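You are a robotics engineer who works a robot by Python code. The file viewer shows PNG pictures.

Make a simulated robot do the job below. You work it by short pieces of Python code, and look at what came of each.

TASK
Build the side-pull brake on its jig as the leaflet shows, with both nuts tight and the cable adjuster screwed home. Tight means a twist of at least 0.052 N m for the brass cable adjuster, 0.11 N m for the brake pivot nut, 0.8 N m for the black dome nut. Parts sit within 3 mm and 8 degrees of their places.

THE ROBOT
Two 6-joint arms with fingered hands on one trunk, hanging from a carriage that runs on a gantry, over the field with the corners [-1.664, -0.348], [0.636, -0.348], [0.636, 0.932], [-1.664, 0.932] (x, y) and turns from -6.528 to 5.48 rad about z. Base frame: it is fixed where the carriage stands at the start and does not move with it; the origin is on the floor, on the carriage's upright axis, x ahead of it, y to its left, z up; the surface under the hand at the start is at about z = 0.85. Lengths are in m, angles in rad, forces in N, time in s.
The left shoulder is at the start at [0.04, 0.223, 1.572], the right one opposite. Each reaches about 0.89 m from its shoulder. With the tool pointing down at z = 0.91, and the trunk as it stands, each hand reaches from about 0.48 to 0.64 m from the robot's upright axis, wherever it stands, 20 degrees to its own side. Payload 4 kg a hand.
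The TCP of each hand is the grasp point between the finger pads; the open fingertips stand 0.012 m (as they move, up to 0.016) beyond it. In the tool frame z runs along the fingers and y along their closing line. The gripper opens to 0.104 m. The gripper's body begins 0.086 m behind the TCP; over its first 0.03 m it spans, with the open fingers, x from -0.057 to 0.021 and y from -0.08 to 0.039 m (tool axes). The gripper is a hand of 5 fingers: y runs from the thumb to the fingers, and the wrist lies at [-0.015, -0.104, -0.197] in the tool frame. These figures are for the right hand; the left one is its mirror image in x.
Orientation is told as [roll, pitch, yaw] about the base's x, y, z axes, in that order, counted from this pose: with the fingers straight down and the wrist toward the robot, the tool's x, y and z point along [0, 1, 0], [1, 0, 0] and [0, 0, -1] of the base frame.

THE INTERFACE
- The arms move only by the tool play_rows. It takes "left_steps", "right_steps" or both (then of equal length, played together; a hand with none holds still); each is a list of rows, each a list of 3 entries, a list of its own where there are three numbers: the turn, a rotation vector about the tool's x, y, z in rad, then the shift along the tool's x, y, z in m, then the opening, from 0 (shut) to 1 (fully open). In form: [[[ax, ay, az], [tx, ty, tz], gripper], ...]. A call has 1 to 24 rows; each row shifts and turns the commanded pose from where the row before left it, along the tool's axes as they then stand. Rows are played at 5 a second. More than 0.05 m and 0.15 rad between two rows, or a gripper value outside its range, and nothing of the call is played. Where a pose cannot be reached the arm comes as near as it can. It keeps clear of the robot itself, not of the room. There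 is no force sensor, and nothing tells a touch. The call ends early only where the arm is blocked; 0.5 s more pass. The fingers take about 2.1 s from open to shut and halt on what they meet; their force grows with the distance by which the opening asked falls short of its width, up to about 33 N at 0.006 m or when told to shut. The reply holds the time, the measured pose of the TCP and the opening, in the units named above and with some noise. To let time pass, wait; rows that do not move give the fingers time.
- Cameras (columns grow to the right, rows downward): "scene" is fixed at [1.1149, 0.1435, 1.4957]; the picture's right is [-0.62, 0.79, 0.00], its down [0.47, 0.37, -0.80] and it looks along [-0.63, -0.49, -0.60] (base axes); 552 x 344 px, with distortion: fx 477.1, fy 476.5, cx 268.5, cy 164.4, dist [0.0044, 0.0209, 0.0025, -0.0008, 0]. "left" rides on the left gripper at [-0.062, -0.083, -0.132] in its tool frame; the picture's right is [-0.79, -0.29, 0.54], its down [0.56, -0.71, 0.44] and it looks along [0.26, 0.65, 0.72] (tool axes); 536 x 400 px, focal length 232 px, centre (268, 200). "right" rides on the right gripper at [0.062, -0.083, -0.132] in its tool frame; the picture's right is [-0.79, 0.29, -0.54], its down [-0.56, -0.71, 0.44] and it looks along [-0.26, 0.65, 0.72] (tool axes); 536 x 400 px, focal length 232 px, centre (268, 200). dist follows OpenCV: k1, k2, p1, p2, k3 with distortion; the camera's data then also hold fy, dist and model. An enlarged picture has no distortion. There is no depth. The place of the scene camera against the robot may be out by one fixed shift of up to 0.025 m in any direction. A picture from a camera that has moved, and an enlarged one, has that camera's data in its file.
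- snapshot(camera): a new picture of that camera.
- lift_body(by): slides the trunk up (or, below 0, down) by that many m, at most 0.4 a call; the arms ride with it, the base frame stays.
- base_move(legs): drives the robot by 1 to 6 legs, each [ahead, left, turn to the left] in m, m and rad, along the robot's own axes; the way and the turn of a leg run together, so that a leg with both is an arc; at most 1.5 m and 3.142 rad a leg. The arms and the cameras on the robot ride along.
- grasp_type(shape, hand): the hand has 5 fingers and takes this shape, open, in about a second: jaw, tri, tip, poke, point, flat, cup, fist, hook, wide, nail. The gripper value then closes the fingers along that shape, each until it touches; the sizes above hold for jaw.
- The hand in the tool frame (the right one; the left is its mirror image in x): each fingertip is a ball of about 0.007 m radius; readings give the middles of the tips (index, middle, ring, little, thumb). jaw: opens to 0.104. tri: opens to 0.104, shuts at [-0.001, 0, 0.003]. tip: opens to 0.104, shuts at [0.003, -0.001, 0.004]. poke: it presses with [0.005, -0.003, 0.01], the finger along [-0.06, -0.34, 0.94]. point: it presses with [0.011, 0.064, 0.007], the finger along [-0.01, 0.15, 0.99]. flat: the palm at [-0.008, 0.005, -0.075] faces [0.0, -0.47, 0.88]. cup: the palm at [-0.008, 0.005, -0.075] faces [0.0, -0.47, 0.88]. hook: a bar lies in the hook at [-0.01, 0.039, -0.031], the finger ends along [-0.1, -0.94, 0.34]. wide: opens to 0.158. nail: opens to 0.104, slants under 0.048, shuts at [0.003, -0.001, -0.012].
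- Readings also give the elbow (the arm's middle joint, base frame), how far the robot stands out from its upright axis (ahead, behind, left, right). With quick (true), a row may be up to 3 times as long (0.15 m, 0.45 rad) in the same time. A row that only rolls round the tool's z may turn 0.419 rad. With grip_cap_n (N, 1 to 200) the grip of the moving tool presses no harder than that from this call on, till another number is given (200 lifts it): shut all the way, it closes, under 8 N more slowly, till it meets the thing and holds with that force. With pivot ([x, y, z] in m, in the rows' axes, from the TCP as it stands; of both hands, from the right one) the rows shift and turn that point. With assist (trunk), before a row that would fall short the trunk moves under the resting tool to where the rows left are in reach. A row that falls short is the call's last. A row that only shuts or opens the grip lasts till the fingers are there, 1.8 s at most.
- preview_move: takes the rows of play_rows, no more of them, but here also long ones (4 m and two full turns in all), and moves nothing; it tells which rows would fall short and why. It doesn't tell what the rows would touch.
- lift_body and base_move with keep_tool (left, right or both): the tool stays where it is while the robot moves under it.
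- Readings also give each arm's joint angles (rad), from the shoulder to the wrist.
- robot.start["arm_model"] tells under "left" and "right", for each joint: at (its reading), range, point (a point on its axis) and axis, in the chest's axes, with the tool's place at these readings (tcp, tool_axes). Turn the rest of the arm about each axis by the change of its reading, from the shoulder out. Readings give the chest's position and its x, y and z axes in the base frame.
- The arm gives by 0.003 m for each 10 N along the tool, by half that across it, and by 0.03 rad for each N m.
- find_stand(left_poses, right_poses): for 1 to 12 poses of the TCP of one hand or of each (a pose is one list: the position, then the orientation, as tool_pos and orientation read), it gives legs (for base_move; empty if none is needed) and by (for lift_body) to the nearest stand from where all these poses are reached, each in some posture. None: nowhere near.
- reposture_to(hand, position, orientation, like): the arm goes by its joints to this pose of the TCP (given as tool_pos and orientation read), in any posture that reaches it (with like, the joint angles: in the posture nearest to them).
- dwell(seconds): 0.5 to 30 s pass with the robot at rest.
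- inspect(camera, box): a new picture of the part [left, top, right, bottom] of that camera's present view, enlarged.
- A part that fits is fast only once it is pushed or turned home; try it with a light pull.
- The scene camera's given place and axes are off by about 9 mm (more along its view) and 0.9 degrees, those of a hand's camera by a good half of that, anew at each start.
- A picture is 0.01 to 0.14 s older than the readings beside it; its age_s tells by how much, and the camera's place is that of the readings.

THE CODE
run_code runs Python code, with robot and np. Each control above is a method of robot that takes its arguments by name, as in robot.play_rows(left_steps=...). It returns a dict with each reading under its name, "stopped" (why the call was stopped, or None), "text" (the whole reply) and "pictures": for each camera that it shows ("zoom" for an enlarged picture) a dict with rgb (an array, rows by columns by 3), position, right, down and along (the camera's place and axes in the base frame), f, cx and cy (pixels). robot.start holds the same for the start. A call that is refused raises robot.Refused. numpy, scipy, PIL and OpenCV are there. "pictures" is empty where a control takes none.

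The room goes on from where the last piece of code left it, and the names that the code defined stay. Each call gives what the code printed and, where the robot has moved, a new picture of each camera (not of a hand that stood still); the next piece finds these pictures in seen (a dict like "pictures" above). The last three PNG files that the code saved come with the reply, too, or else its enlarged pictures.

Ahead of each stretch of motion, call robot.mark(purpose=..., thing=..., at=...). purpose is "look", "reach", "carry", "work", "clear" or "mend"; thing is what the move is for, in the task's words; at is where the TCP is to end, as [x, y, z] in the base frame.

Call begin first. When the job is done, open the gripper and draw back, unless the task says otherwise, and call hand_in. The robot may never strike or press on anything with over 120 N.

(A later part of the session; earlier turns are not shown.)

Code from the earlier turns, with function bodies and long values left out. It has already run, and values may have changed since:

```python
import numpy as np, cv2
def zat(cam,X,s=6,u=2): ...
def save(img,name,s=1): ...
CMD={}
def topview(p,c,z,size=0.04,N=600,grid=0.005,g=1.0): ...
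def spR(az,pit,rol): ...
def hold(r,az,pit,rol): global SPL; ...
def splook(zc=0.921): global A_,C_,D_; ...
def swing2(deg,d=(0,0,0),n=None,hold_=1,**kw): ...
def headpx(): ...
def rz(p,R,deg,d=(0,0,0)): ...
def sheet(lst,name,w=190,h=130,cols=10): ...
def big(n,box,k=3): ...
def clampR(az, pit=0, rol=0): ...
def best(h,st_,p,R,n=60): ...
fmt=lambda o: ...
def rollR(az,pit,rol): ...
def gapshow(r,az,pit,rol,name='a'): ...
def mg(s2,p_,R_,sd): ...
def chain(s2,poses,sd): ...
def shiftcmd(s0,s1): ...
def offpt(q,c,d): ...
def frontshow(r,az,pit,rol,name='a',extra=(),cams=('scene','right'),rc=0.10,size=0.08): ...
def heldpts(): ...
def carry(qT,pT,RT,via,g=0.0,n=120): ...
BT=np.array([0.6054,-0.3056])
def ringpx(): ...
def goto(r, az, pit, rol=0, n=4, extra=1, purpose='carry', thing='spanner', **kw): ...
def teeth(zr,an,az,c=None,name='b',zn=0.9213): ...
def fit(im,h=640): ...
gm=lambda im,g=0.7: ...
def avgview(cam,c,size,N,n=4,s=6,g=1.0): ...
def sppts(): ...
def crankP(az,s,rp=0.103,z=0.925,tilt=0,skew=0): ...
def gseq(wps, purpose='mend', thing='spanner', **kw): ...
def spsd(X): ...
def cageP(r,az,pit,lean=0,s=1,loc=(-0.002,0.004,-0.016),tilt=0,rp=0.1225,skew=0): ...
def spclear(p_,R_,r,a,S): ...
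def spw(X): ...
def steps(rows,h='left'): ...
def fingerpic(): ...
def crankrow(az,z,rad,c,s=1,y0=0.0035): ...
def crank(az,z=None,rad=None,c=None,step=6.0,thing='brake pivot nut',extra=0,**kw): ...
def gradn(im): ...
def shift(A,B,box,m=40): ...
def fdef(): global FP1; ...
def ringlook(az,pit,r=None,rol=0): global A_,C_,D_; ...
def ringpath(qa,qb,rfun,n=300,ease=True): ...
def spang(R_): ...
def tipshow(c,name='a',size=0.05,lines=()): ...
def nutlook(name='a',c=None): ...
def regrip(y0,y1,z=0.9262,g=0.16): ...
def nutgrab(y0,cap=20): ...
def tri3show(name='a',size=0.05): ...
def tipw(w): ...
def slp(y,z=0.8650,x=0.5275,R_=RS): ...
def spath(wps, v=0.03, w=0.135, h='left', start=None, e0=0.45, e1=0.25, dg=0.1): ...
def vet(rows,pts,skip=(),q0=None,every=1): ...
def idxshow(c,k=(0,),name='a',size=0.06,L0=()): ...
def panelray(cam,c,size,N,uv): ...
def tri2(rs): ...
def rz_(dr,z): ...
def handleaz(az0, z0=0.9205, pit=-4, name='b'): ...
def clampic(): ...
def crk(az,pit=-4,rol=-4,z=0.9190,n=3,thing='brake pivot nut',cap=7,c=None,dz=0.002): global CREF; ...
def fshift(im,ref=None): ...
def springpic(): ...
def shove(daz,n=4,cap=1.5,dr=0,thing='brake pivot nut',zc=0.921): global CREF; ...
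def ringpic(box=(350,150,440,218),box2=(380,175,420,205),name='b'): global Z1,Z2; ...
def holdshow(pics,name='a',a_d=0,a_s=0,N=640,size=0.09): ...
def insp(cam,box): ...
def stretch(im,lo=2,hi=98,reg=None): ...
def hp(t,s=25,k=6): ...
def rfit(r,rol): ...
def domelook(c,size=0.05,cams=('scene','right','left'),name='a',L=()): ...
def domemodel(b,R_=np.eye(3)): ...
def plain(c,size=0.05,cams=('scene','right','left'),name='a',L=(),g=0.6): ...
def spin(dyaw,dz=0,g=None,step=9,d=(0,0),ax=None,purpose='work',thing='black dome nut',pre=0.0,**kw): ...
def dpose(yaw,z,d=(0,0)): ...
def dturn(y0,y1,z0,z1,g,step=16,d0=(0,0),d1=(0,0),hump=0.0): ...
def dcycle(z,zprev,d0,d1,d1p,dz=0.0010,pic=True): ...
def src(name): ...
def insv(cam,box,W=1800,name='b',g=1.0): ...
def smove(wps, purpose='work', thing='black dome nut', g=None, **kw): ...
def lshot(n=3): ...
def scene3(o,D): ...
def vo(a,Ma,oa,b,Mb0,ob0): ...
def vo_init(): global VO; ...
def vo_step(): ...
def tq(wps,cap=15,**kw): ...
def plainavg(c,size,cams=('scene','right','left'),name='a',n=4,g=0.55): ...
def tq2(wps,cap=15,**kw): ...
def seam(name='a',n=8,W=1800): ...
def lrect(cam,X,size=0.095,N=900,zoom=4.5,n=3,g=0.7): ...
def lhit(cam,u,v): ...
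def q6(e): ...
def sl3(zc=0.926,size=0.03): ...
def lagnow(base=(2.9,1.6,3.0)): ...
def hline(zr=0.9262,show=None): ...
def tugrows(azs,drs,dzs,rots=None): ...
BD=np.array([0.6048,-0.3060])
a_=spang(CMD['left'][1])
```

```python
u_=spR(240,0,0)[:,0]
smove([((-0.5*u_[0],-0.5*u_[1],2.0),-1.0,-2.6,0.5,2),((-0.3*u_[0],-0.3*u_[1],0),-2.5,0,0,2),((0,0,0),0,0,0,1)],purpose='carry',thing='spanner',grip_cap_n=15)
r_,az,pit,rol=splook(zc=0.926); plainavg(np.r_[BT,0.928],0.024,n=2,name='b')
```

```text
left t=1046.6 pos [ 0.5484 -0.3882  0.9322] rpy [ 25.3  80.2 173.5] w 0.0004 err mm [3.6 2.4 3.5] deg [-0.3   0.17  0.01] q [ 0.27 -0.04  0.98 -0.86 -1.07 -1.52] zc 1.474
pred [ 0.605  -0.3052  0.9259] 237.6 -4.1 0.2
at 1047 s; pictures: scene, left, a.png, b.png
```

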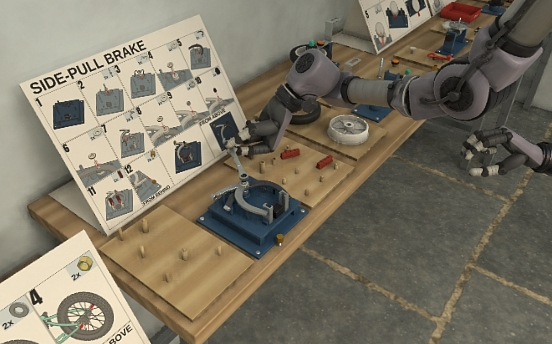

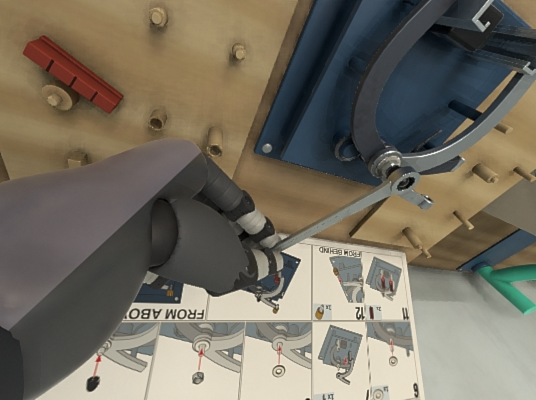

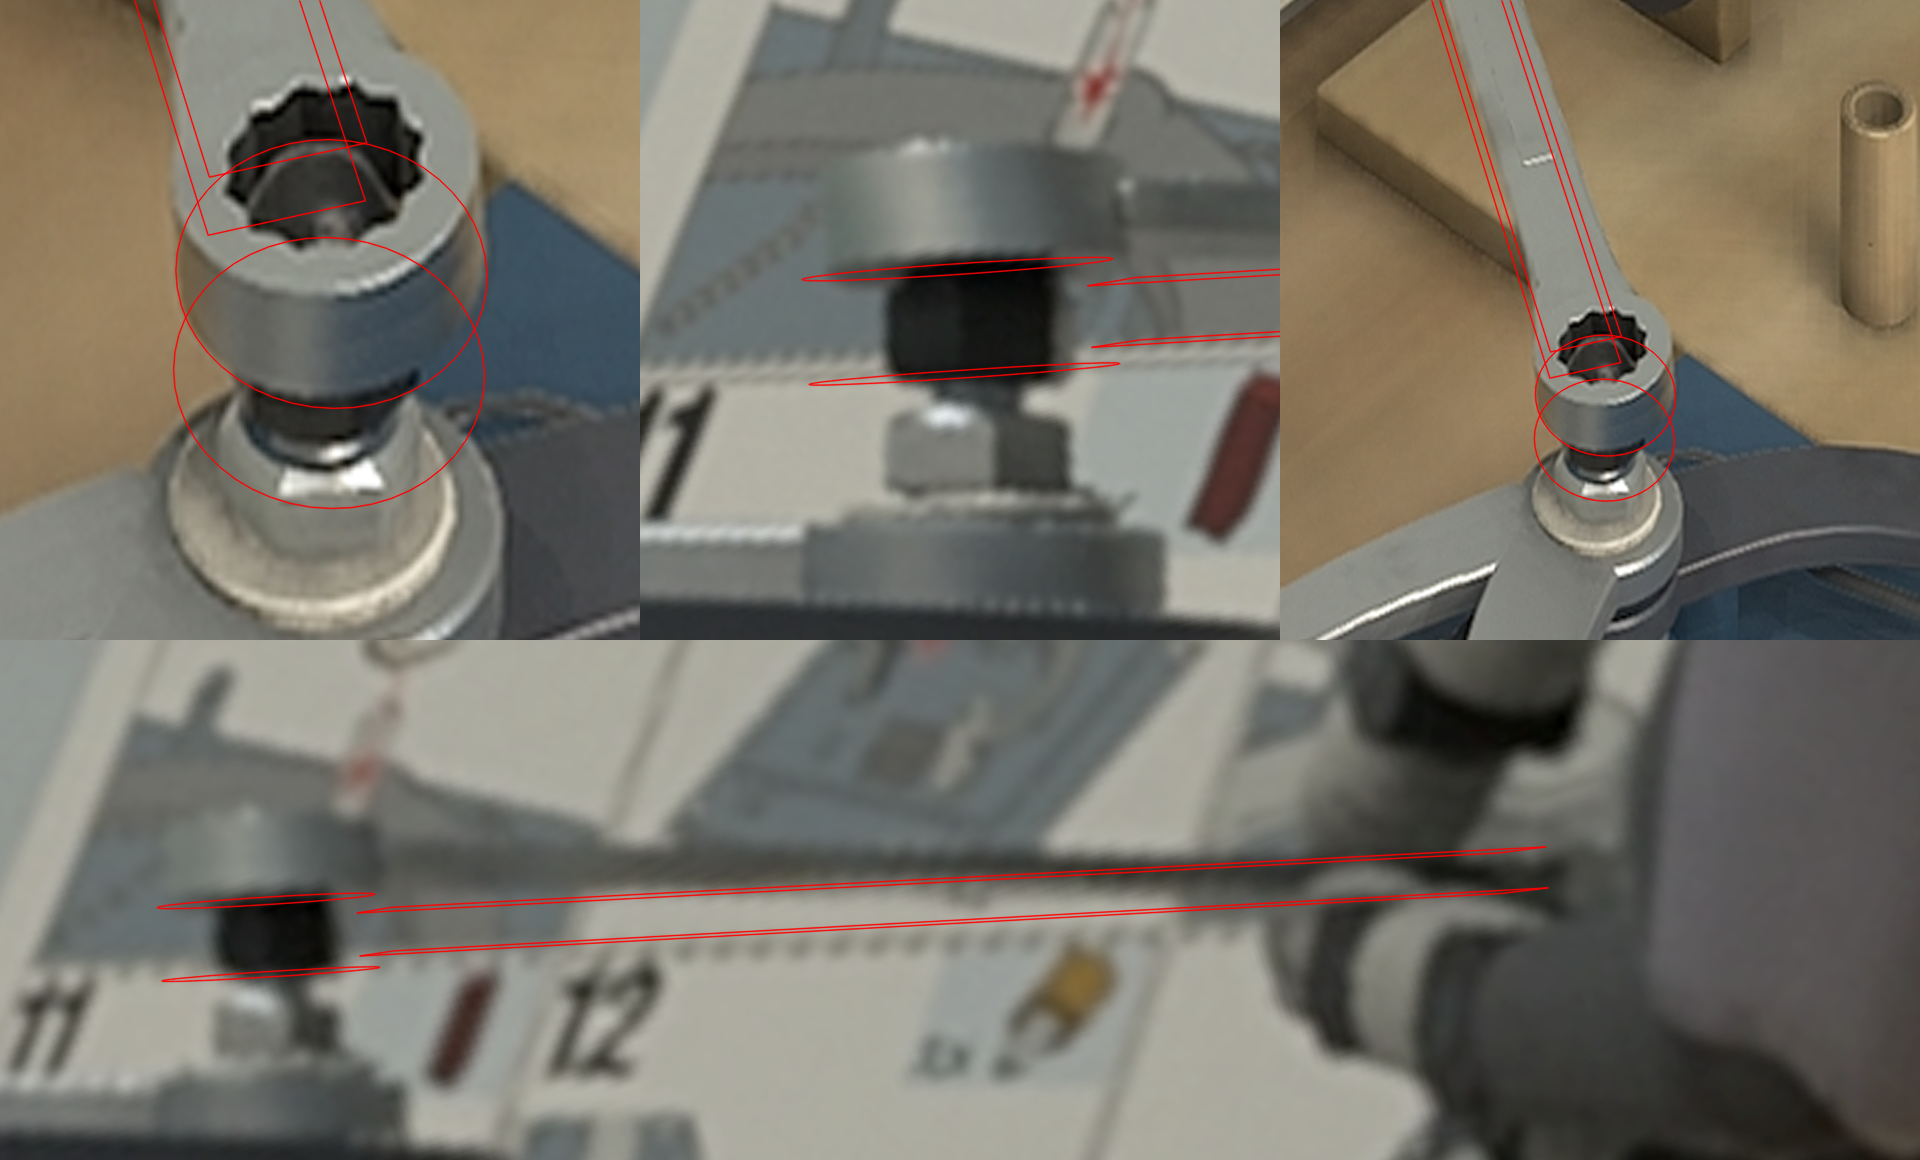

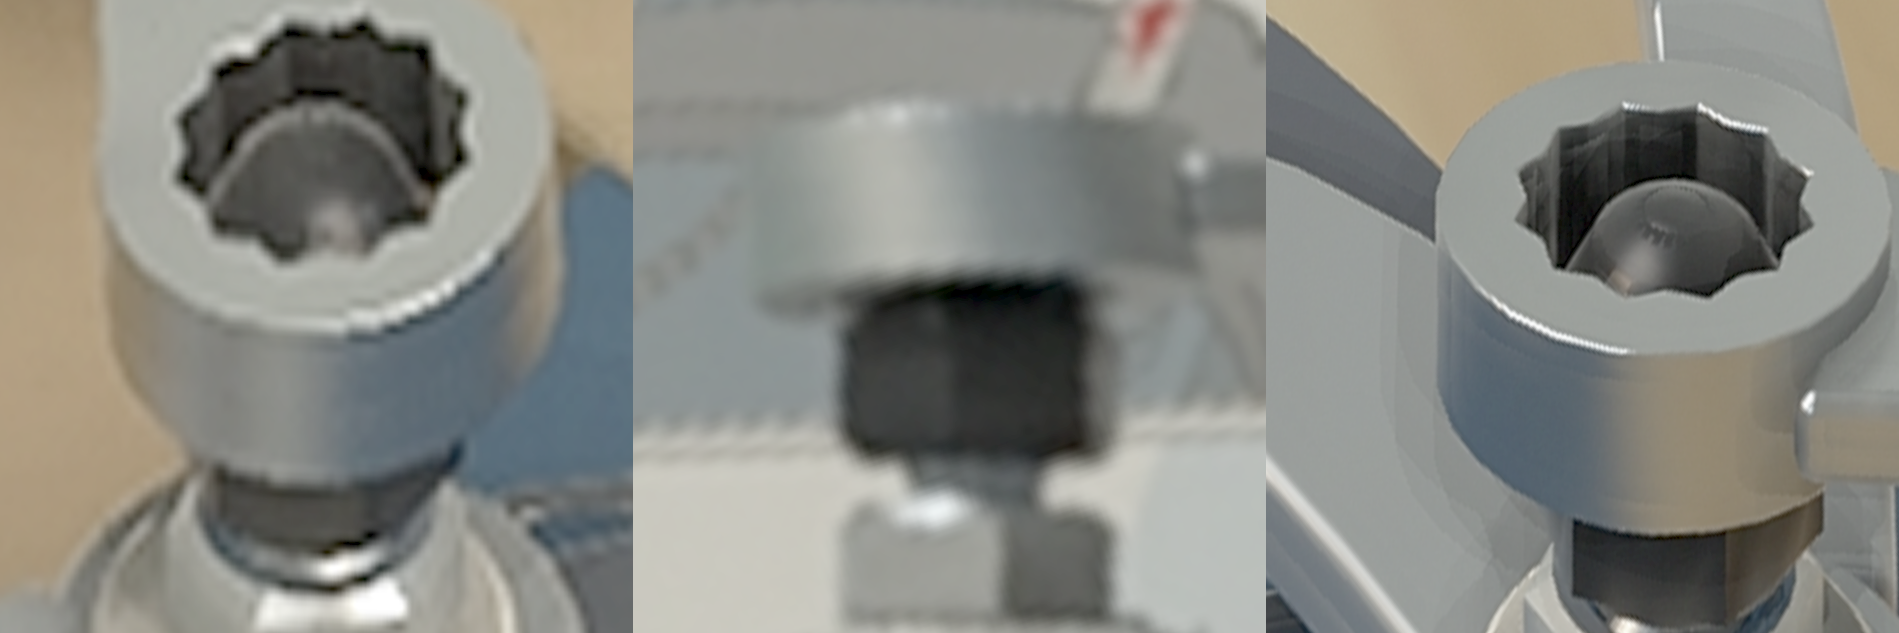

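```python
smove([((0.65,-0.75,0),0.5,0,2.5,2),((0.1,-0.2,-0.5),1.0,0.3,1.5,2),((0,0,0),0,0,0,1)],purpose='carry',thing='spanner',grip_cap_n=15)
r_,az,pit,rol=splook(zc=0.926)
```

```text
left t=1047.7 pos [ 0.5489 -0.3908  0.9322] rpy [  39.7   83.9 -170.6] w 0.0004 err mm [1.1 2.3 4.7] deg [-0.36 -0.02 -0.23] q [ 0.3  -0.04  0.88 -0.98 -1.05 -1.4 ] zc 1.474
pred [ 0.6037 -0.3065  0.9267] 238.8 -3.7 4.4
at 1048 s; pictures: scene, left, a.png
```

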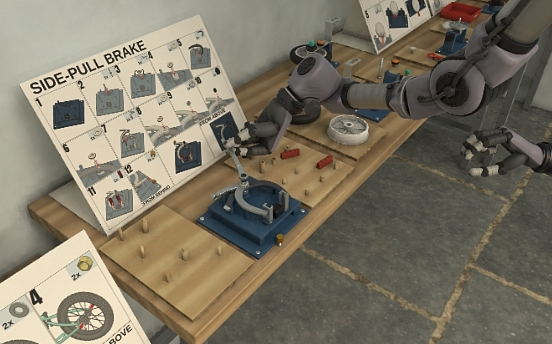

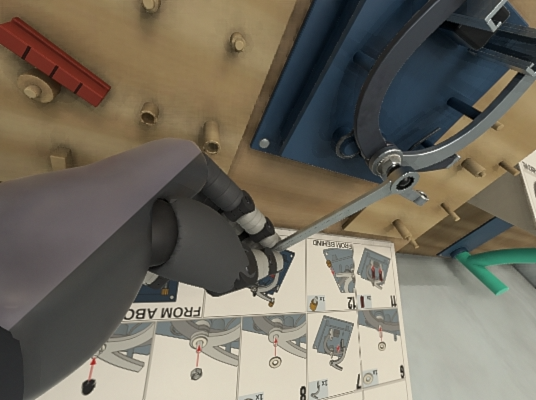

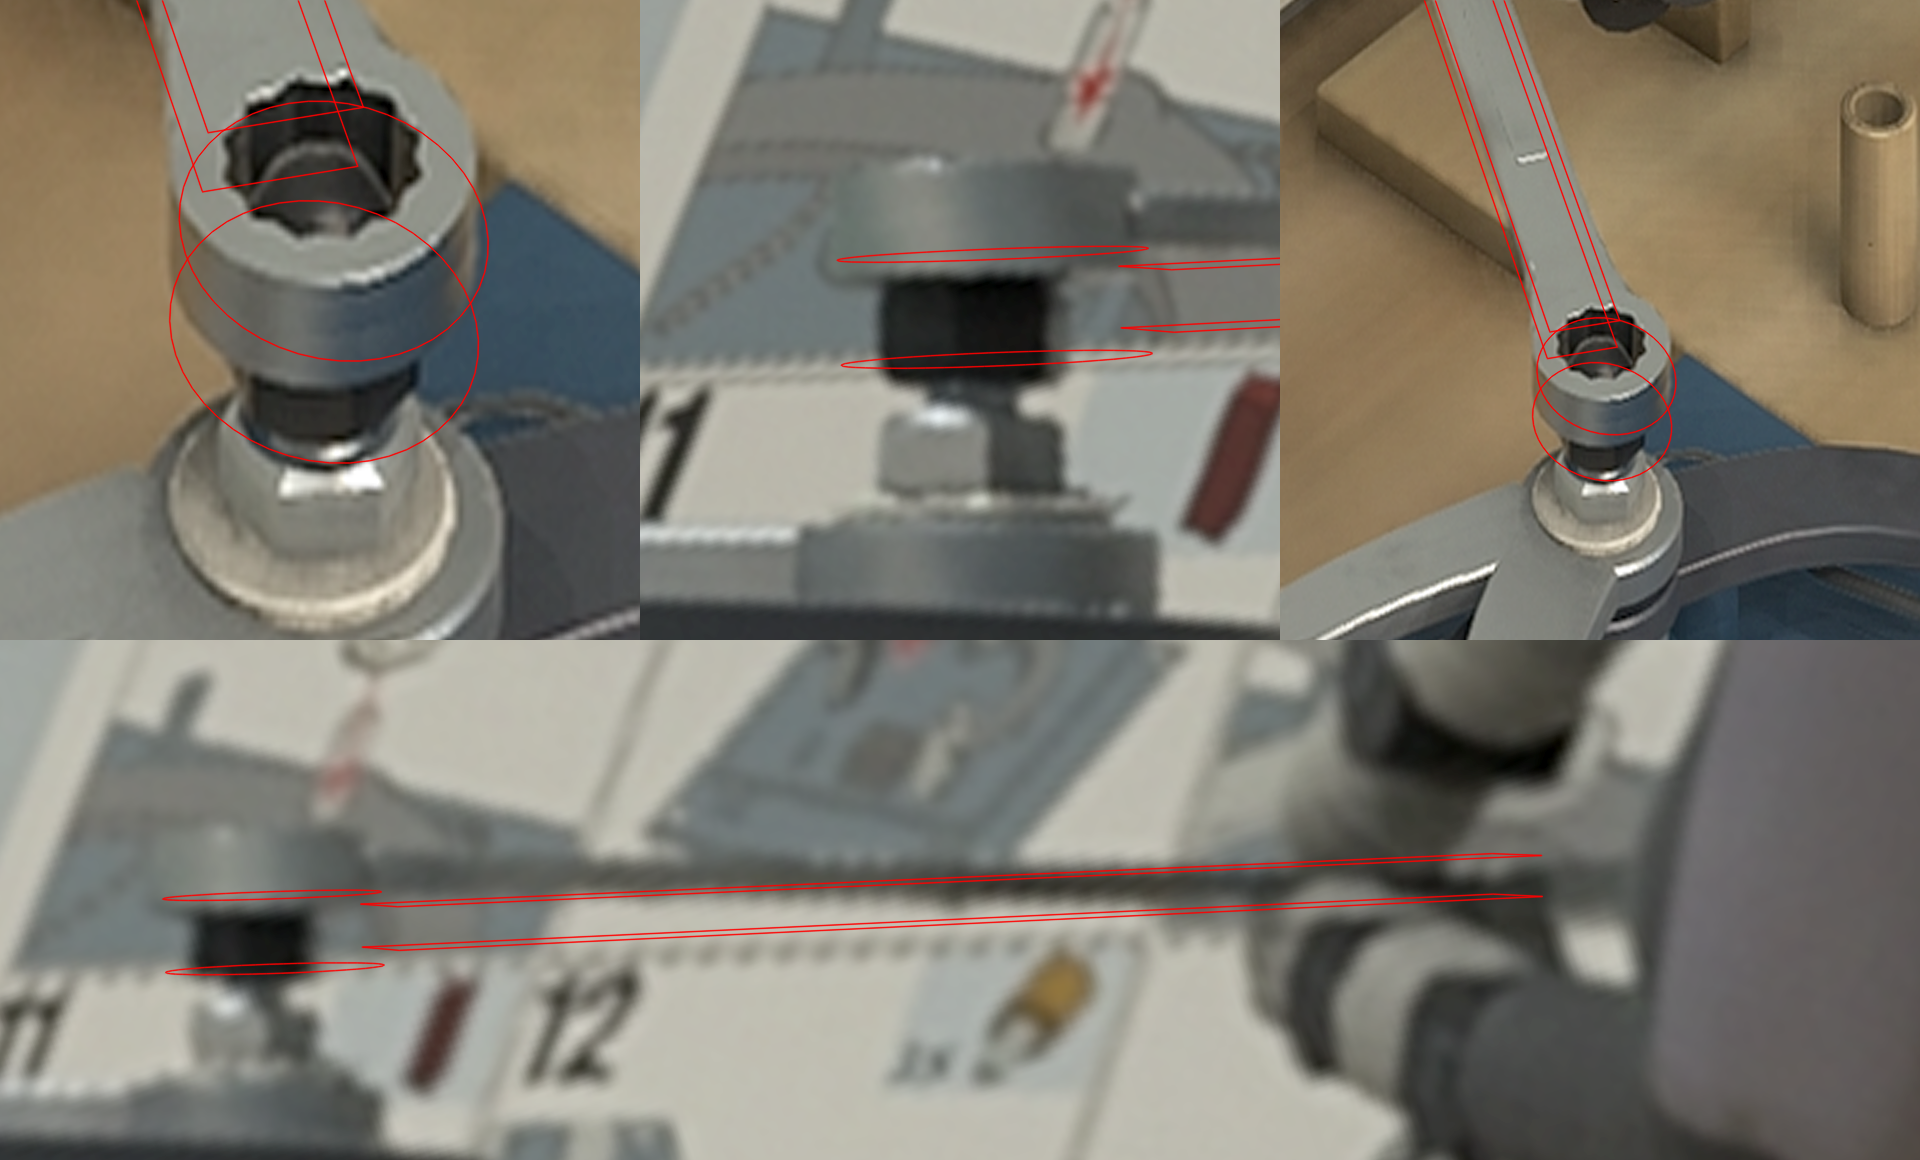

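```python
smove([((0.7,0.5,0),-1.0,0,-0.7,3),((0,0,0),0,0,0,1)],purpose='carry',thing='spanner',grip_cap_n=15)
r_,az,pit,rol=splook(zc=0.926)
```

```text
left t=1048.7 pos [ 0.5487 -0.388   0.9306] rpy [  33.7   83.5 -177.5] w 0.0004 err mm [1.8 3.6 3.1] deg [-0.11 -0.15 -0.1 ] q [ 0.28 -0.04  0.91 -0.96 -1.05 -1.43] zc 1.474
pred [ 0.6048 -0.3045  0.9256] 238.0 -3.4 3.7
at 1049 s; pictures: scene, left, a.png
```

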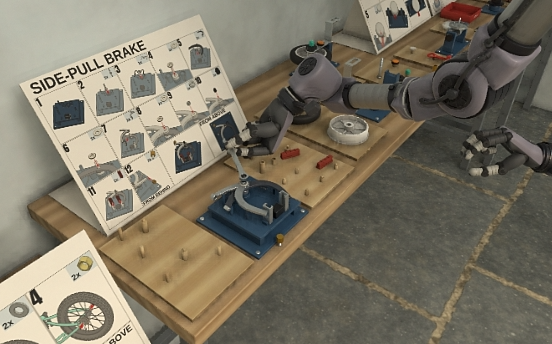

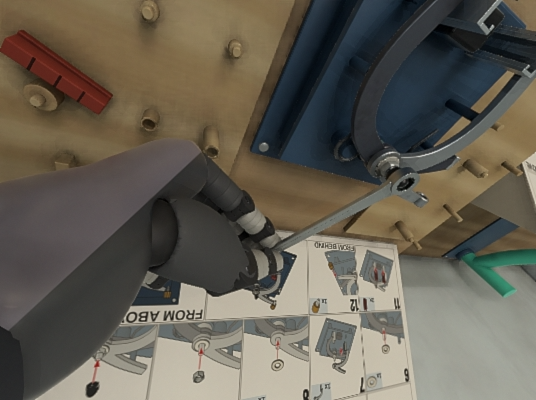

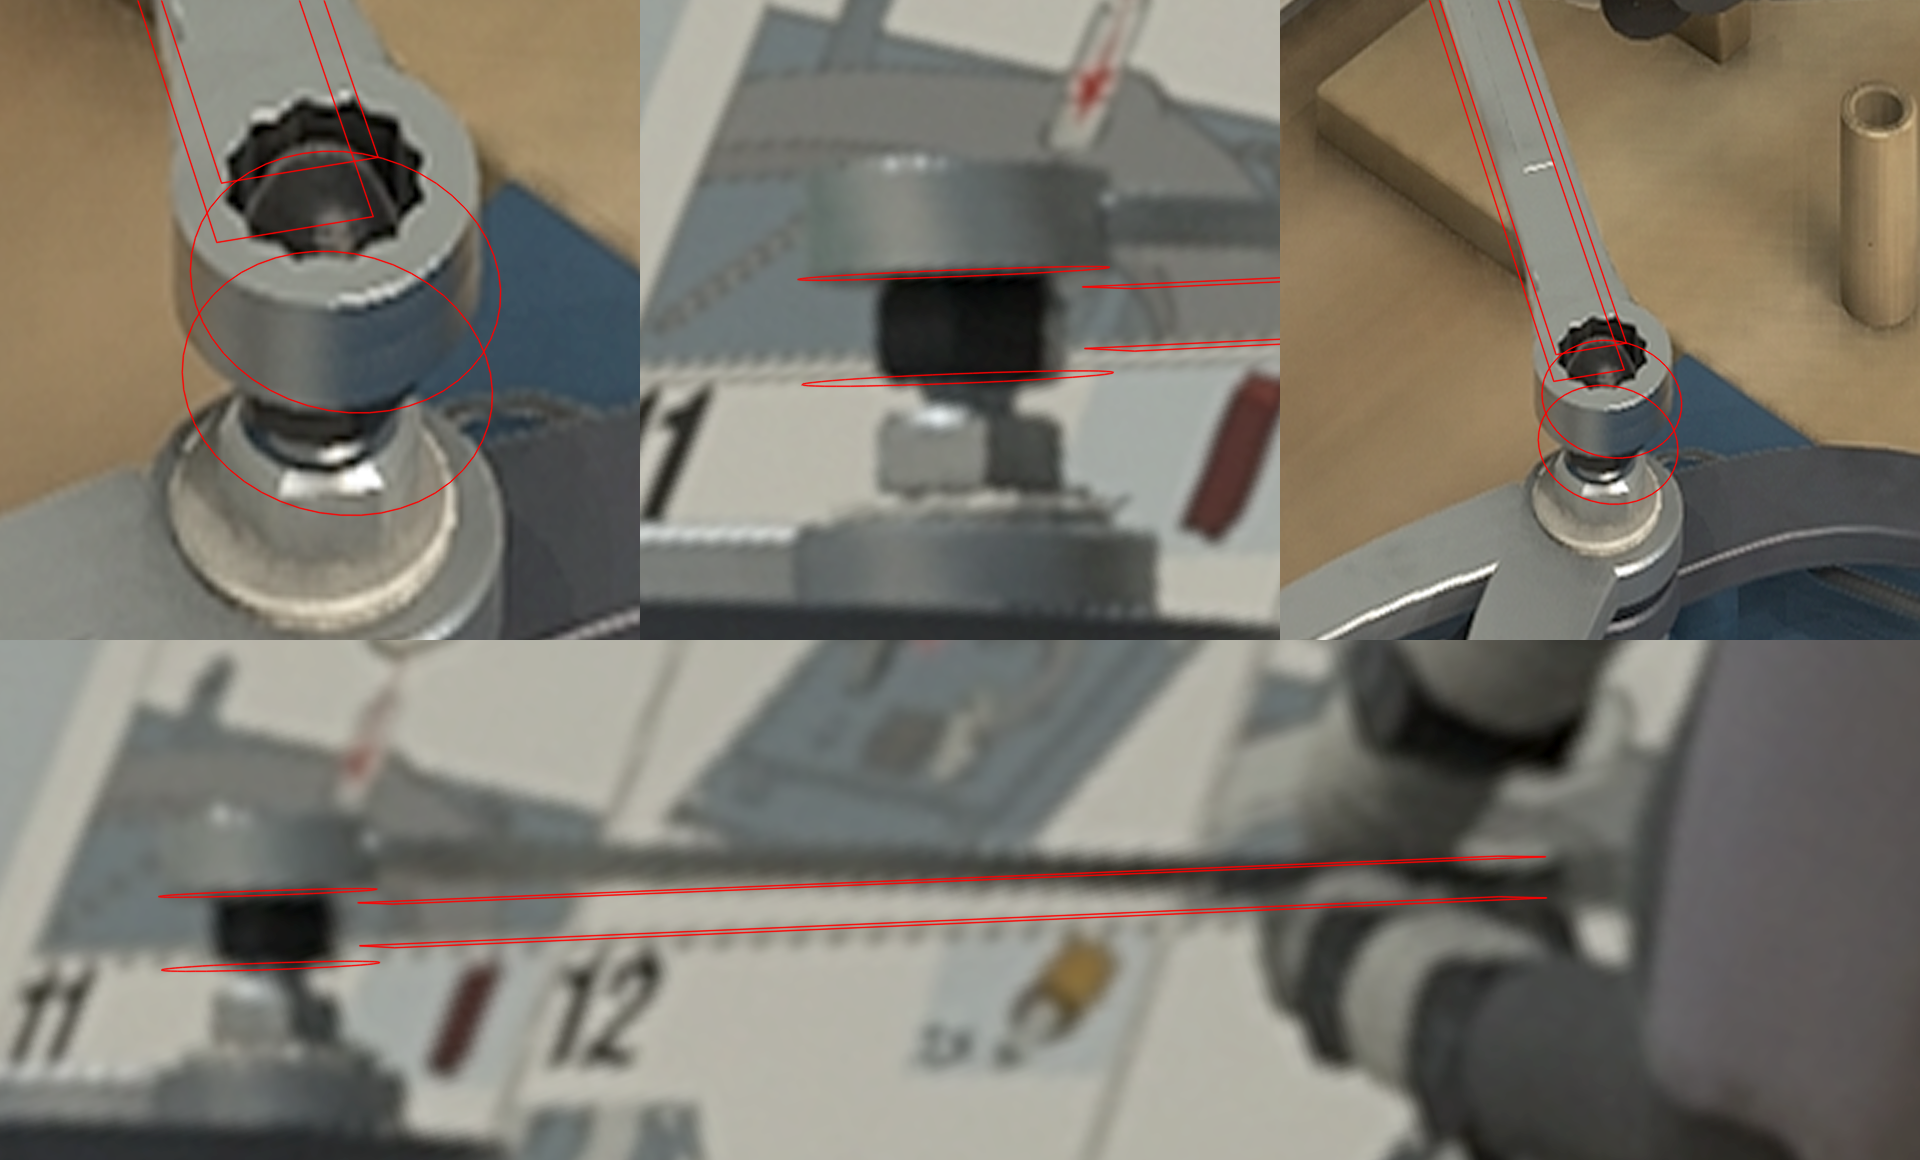

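```python
q_=[zat('scene',np.r_[BT,0.930],6,3) for _ in range(4)]; ql=zat('left',np.r_[BT,0.930],6,3); ims=[]
for P,z in ((q_,0.9349),([ql],0.9349),(q_,0.9232)):
    im=np.mean([topview(p,np.r_[BT,0],z,0.022,630,grid=0,g=0.7).astype(float) for p in P],0).astype(np.uint8).copy(); ims.append(im)
save(np.hstack(ims),'b'); _=hline(0.9318); plainavg(np.r_[BT,0.9265],0.02,n=3)
```

```text
handle: at ring -0.87, at clamp -3.72 mm (+ = lags), n 56, res 0.02, width 10.4
at 1049 s; pictures: b.png, a.png
```

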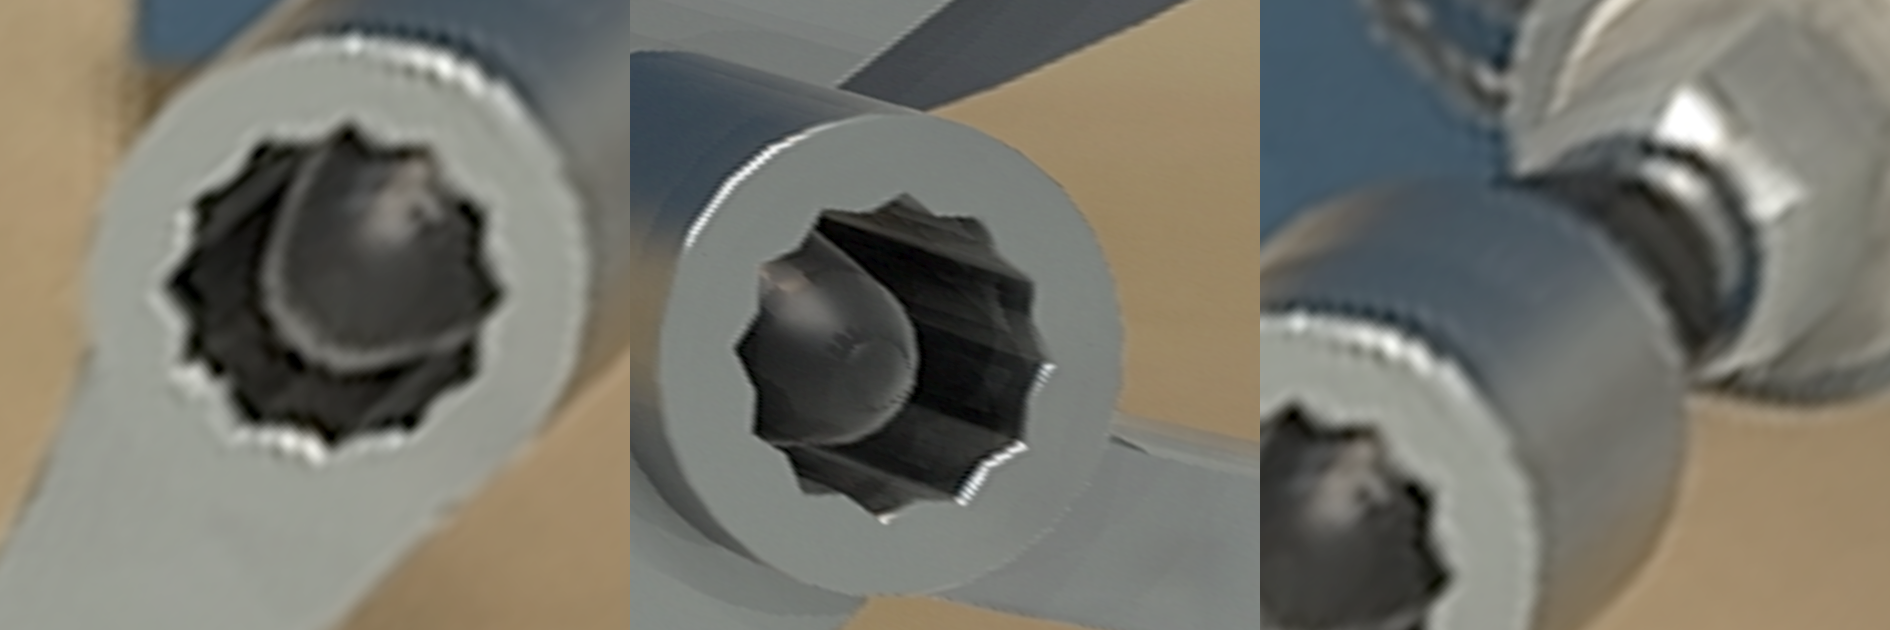

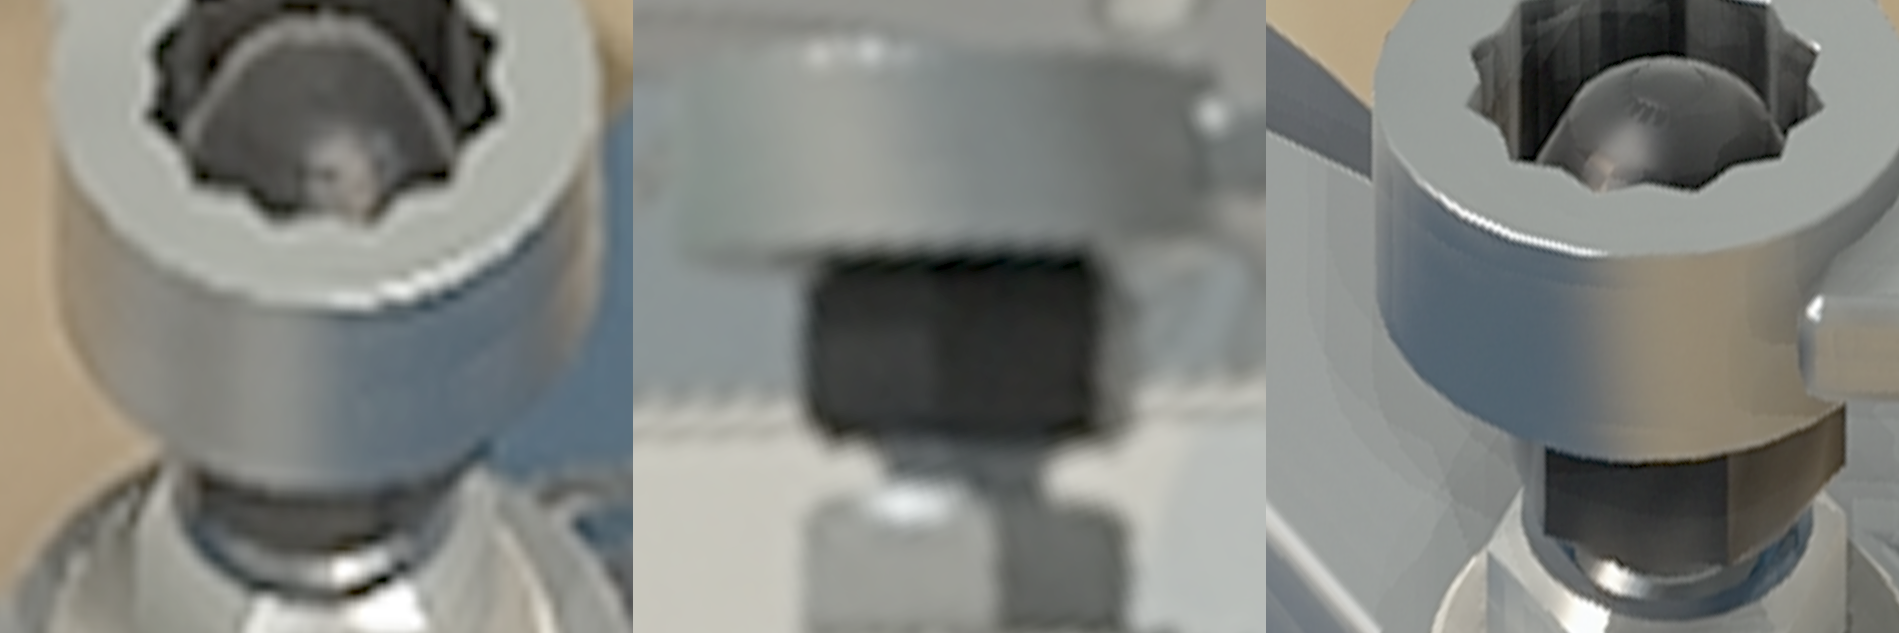

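```python
d=-0.35*np.array([-0.66,0.75])+0.45*np.array([-0.75,-0.66])
smove([((d[0]*0.3,d[1]*0.3,0),3.2,0,0,2),((d[0]*0.7,d[1]*0.7,0),0,0,0,2),((0,0,0),0,0,0,1)],purpose='carry',thing='spanner',grip_cap_n=15)
r_,az,pit,rol=splook(zc=0.926)
```

```text
left t=1049.7 pos [ 0.5536 -0.3915  0.9324] rpy [  34.4   83.5 -173.5] w 0.0004 err mm [2.1 3.6 4.9] deg [-0.18 -0.14  0.04] q [ 0.33 -0.03  0.85 -0.96 -1.08 -1.38] zc 1.474
pred [ 0.6048 -0.3049  0.9273] 241.3 -3.5 3.7
at 1050 s; pictures: scene, left, a.png
```

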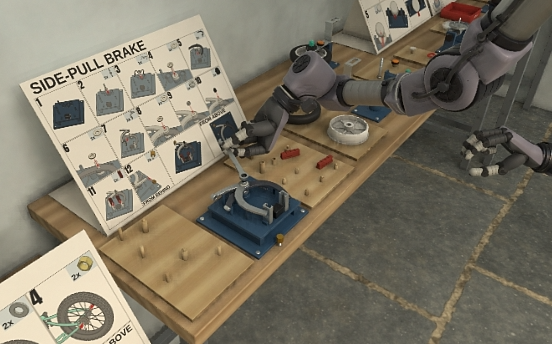

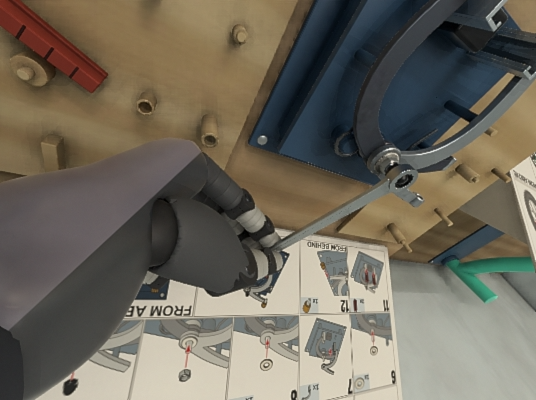

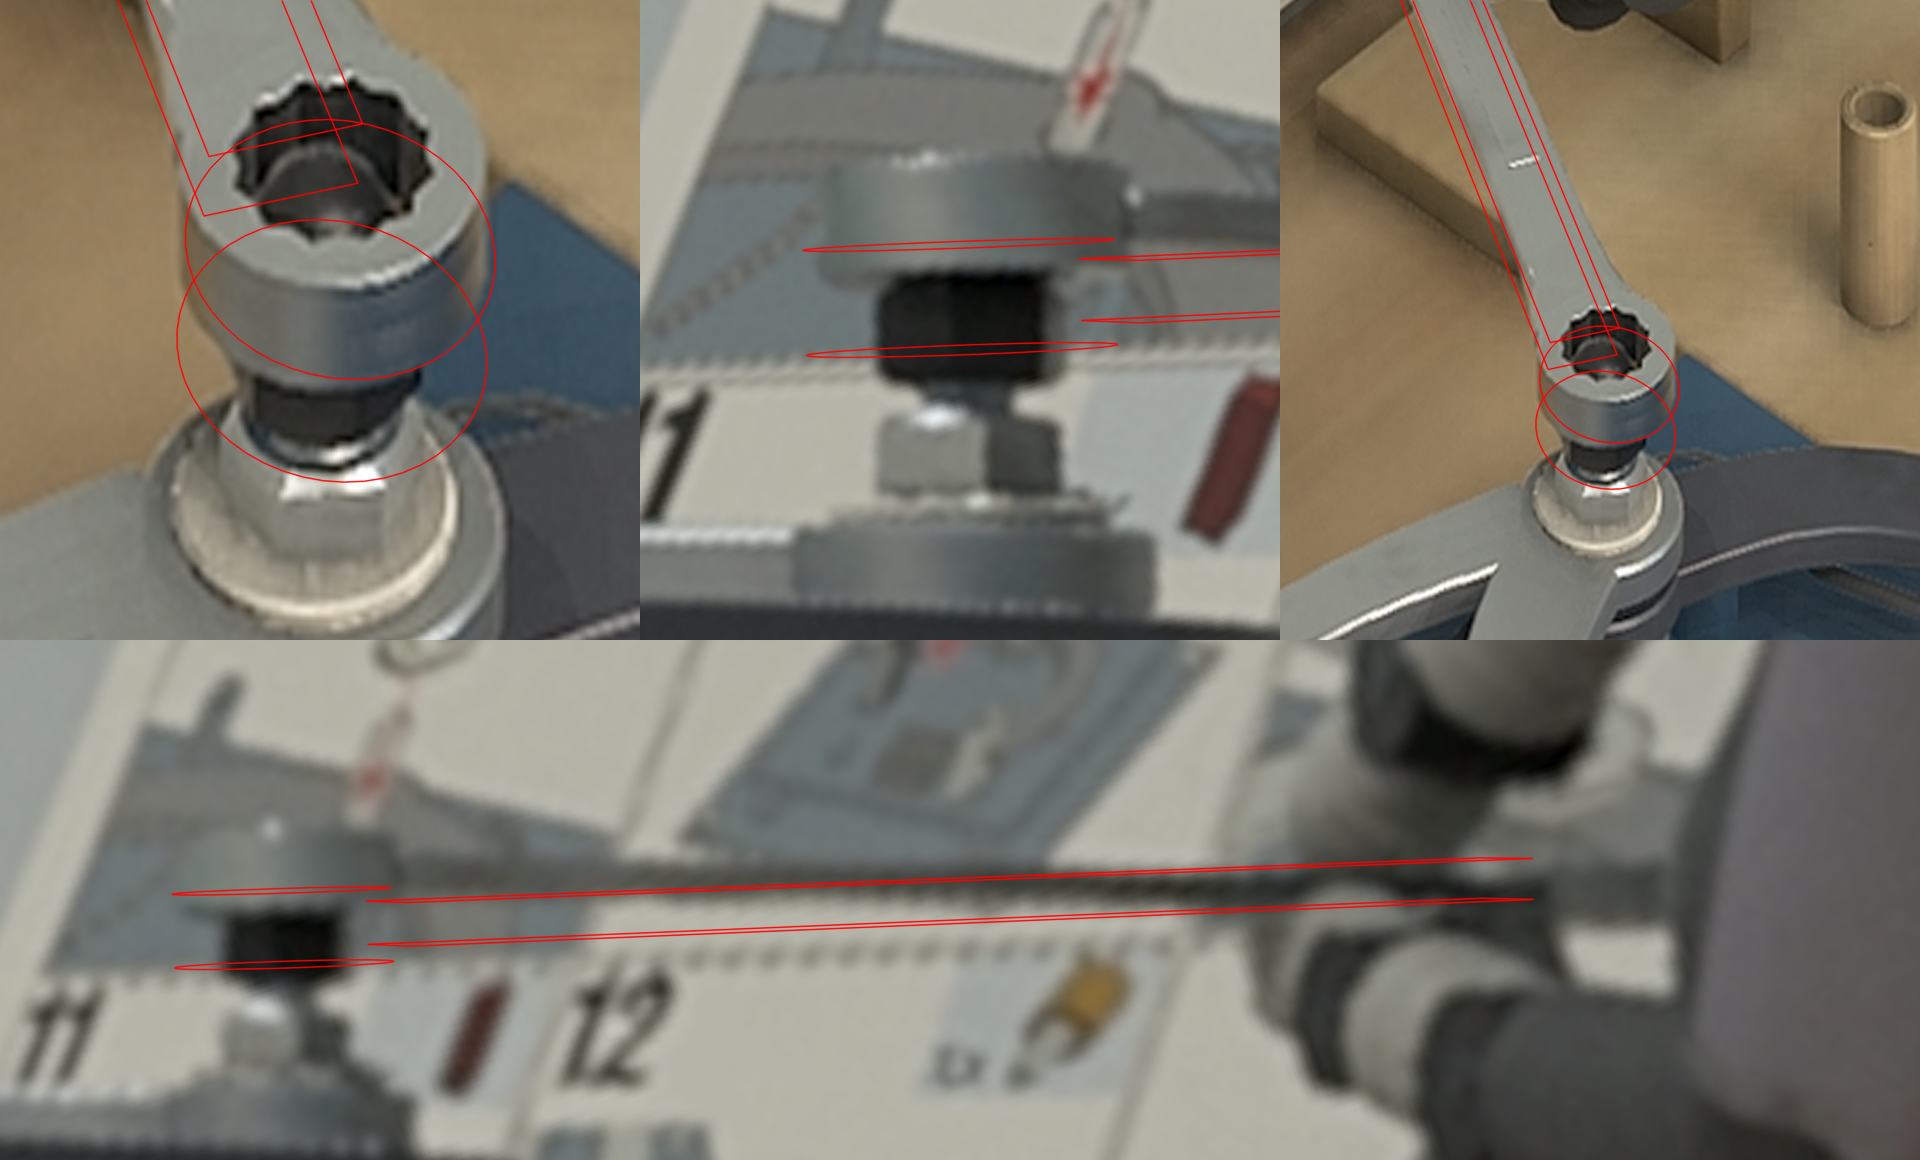

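```python
d=-1.6*np.array([-0.66,0.75])-0.35*np.array([-0.75,-0.66])
smove([((d[0],d[1],0),-0.5,0,0,4),((0,0,0),0,0,0,1)],purpose='carry',thing='spanner',grip_cap_n=15)
r_,az,pit,rol=splook(zc=0.926)
```

```text
left t=1051.4 pos [ 0.554  -0.3912  0.9304] rpy [  34.5   83.5 -173.9] w 0.0004 err mm [1.8 4.5 2.9] deg [-0.18 -0.2   0.03] q [ 0.32 -0.03  0.85 -0.96 -1.07 -1.38] zc 1.474
pred [ 0.6059 -0.3051  0.9253] 240.8 -3.5 3.7
at 1051 s; pictures: scene, a.png
```

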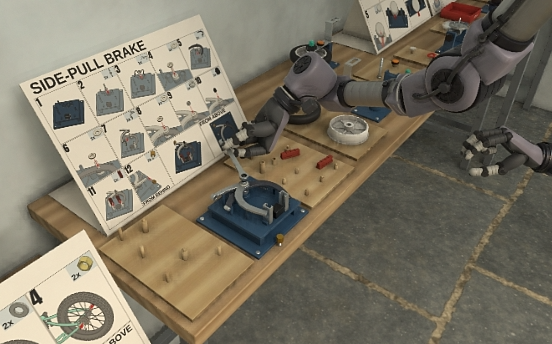

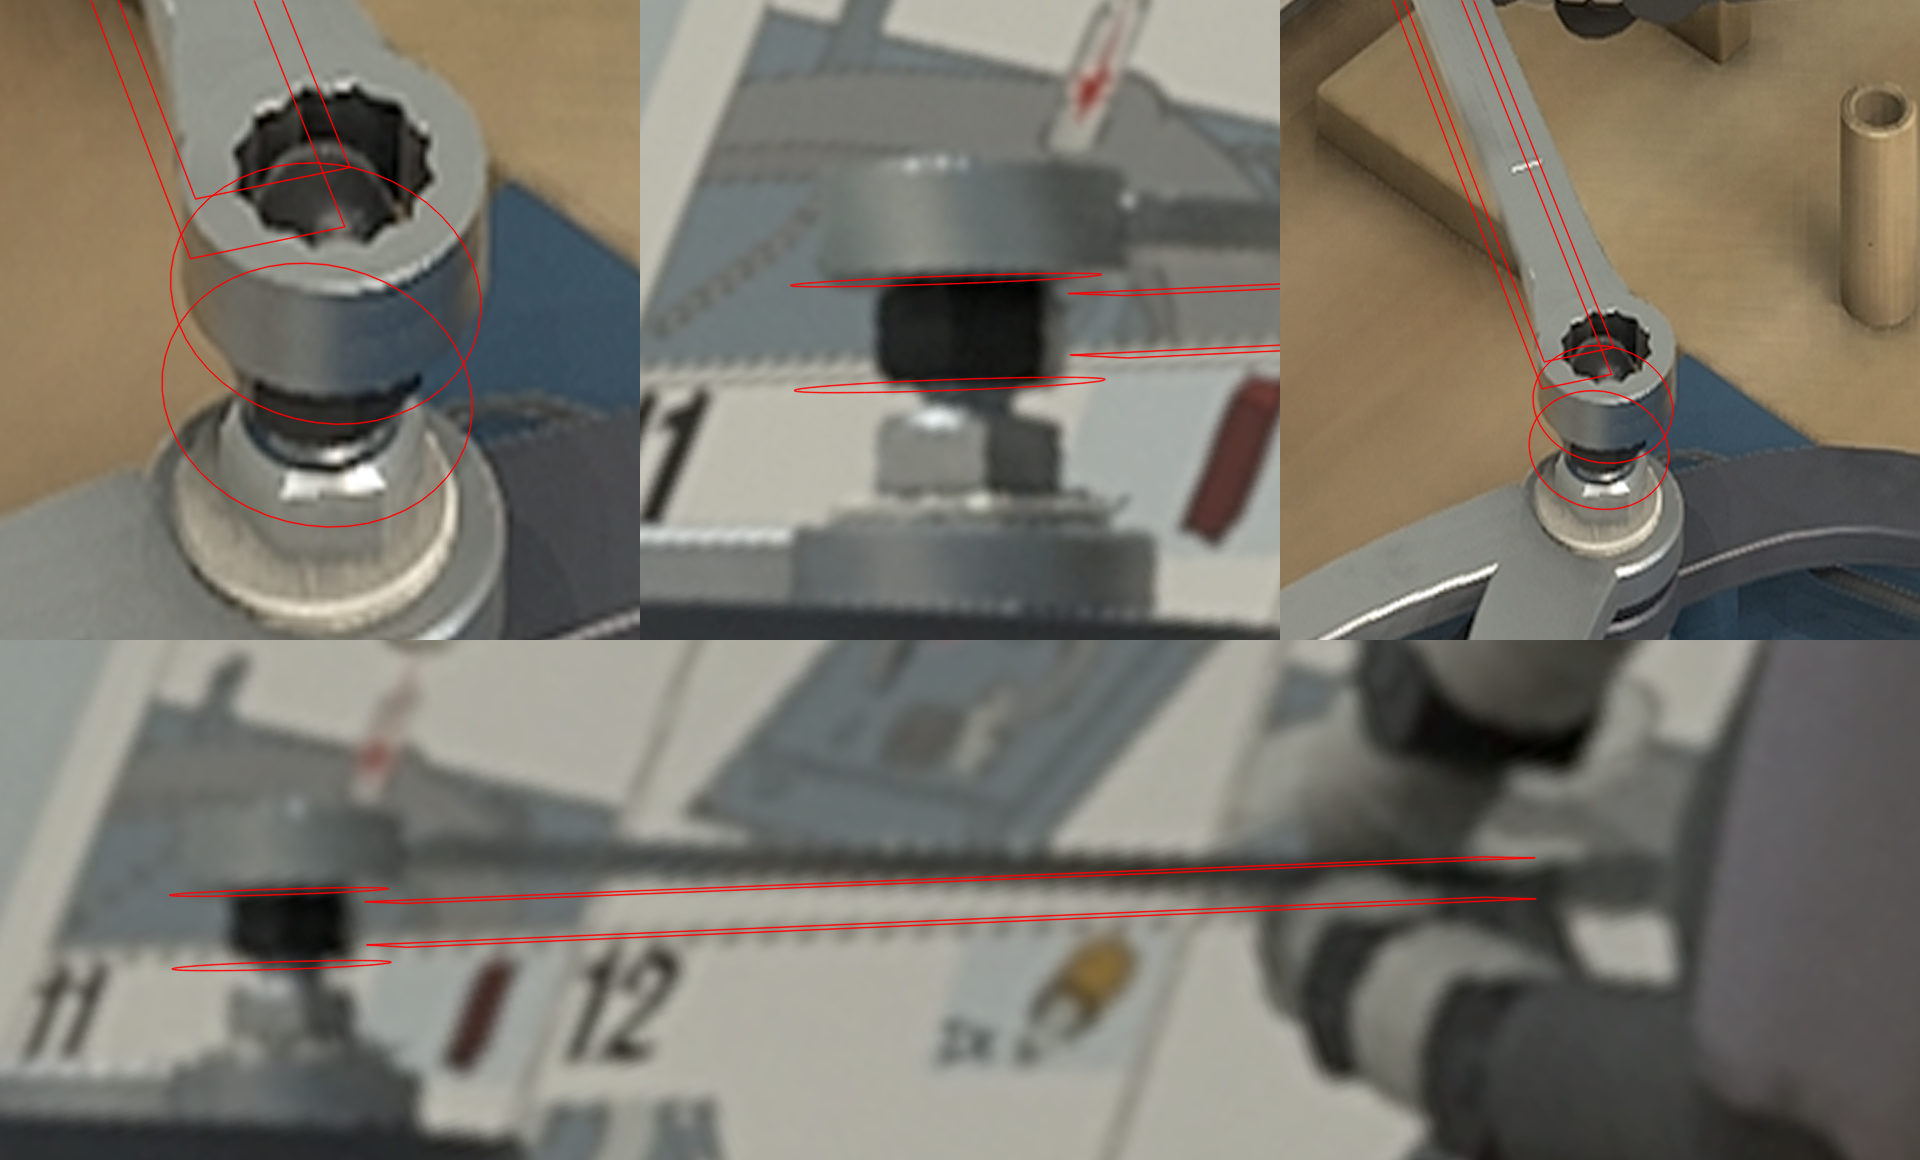

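```python
d=-2.6*spR(240,0,0)[:2,1]*-1; print(d)
smove([((d[0],d[1],0),-0.8,0,0,6),((0,0,0),0,0,0,1)],purpose='carry',thing='spanner',grip_cap_n=15)
r_,az,pit,rol=splook(zc=0.926)
```

```text
[ 2.2517 -1.3   ]
left t=1052.9 pos [ 0.5558 -0.3915  0.9302] rpy [  34.7   83.5 -174.3] w 0.0004 err mm [2.5 4.7 2.7] deg [-0.22 -0.15  0.22] q [ 0.31 -0.03  0.86 -0.96 -1.06 -1.4 ] zc 1.474
pred [ 0.6086 -0.306   0.925 ] 240.2 -3.5 3.7
at 1053 s; pictures: scene, a.png
```

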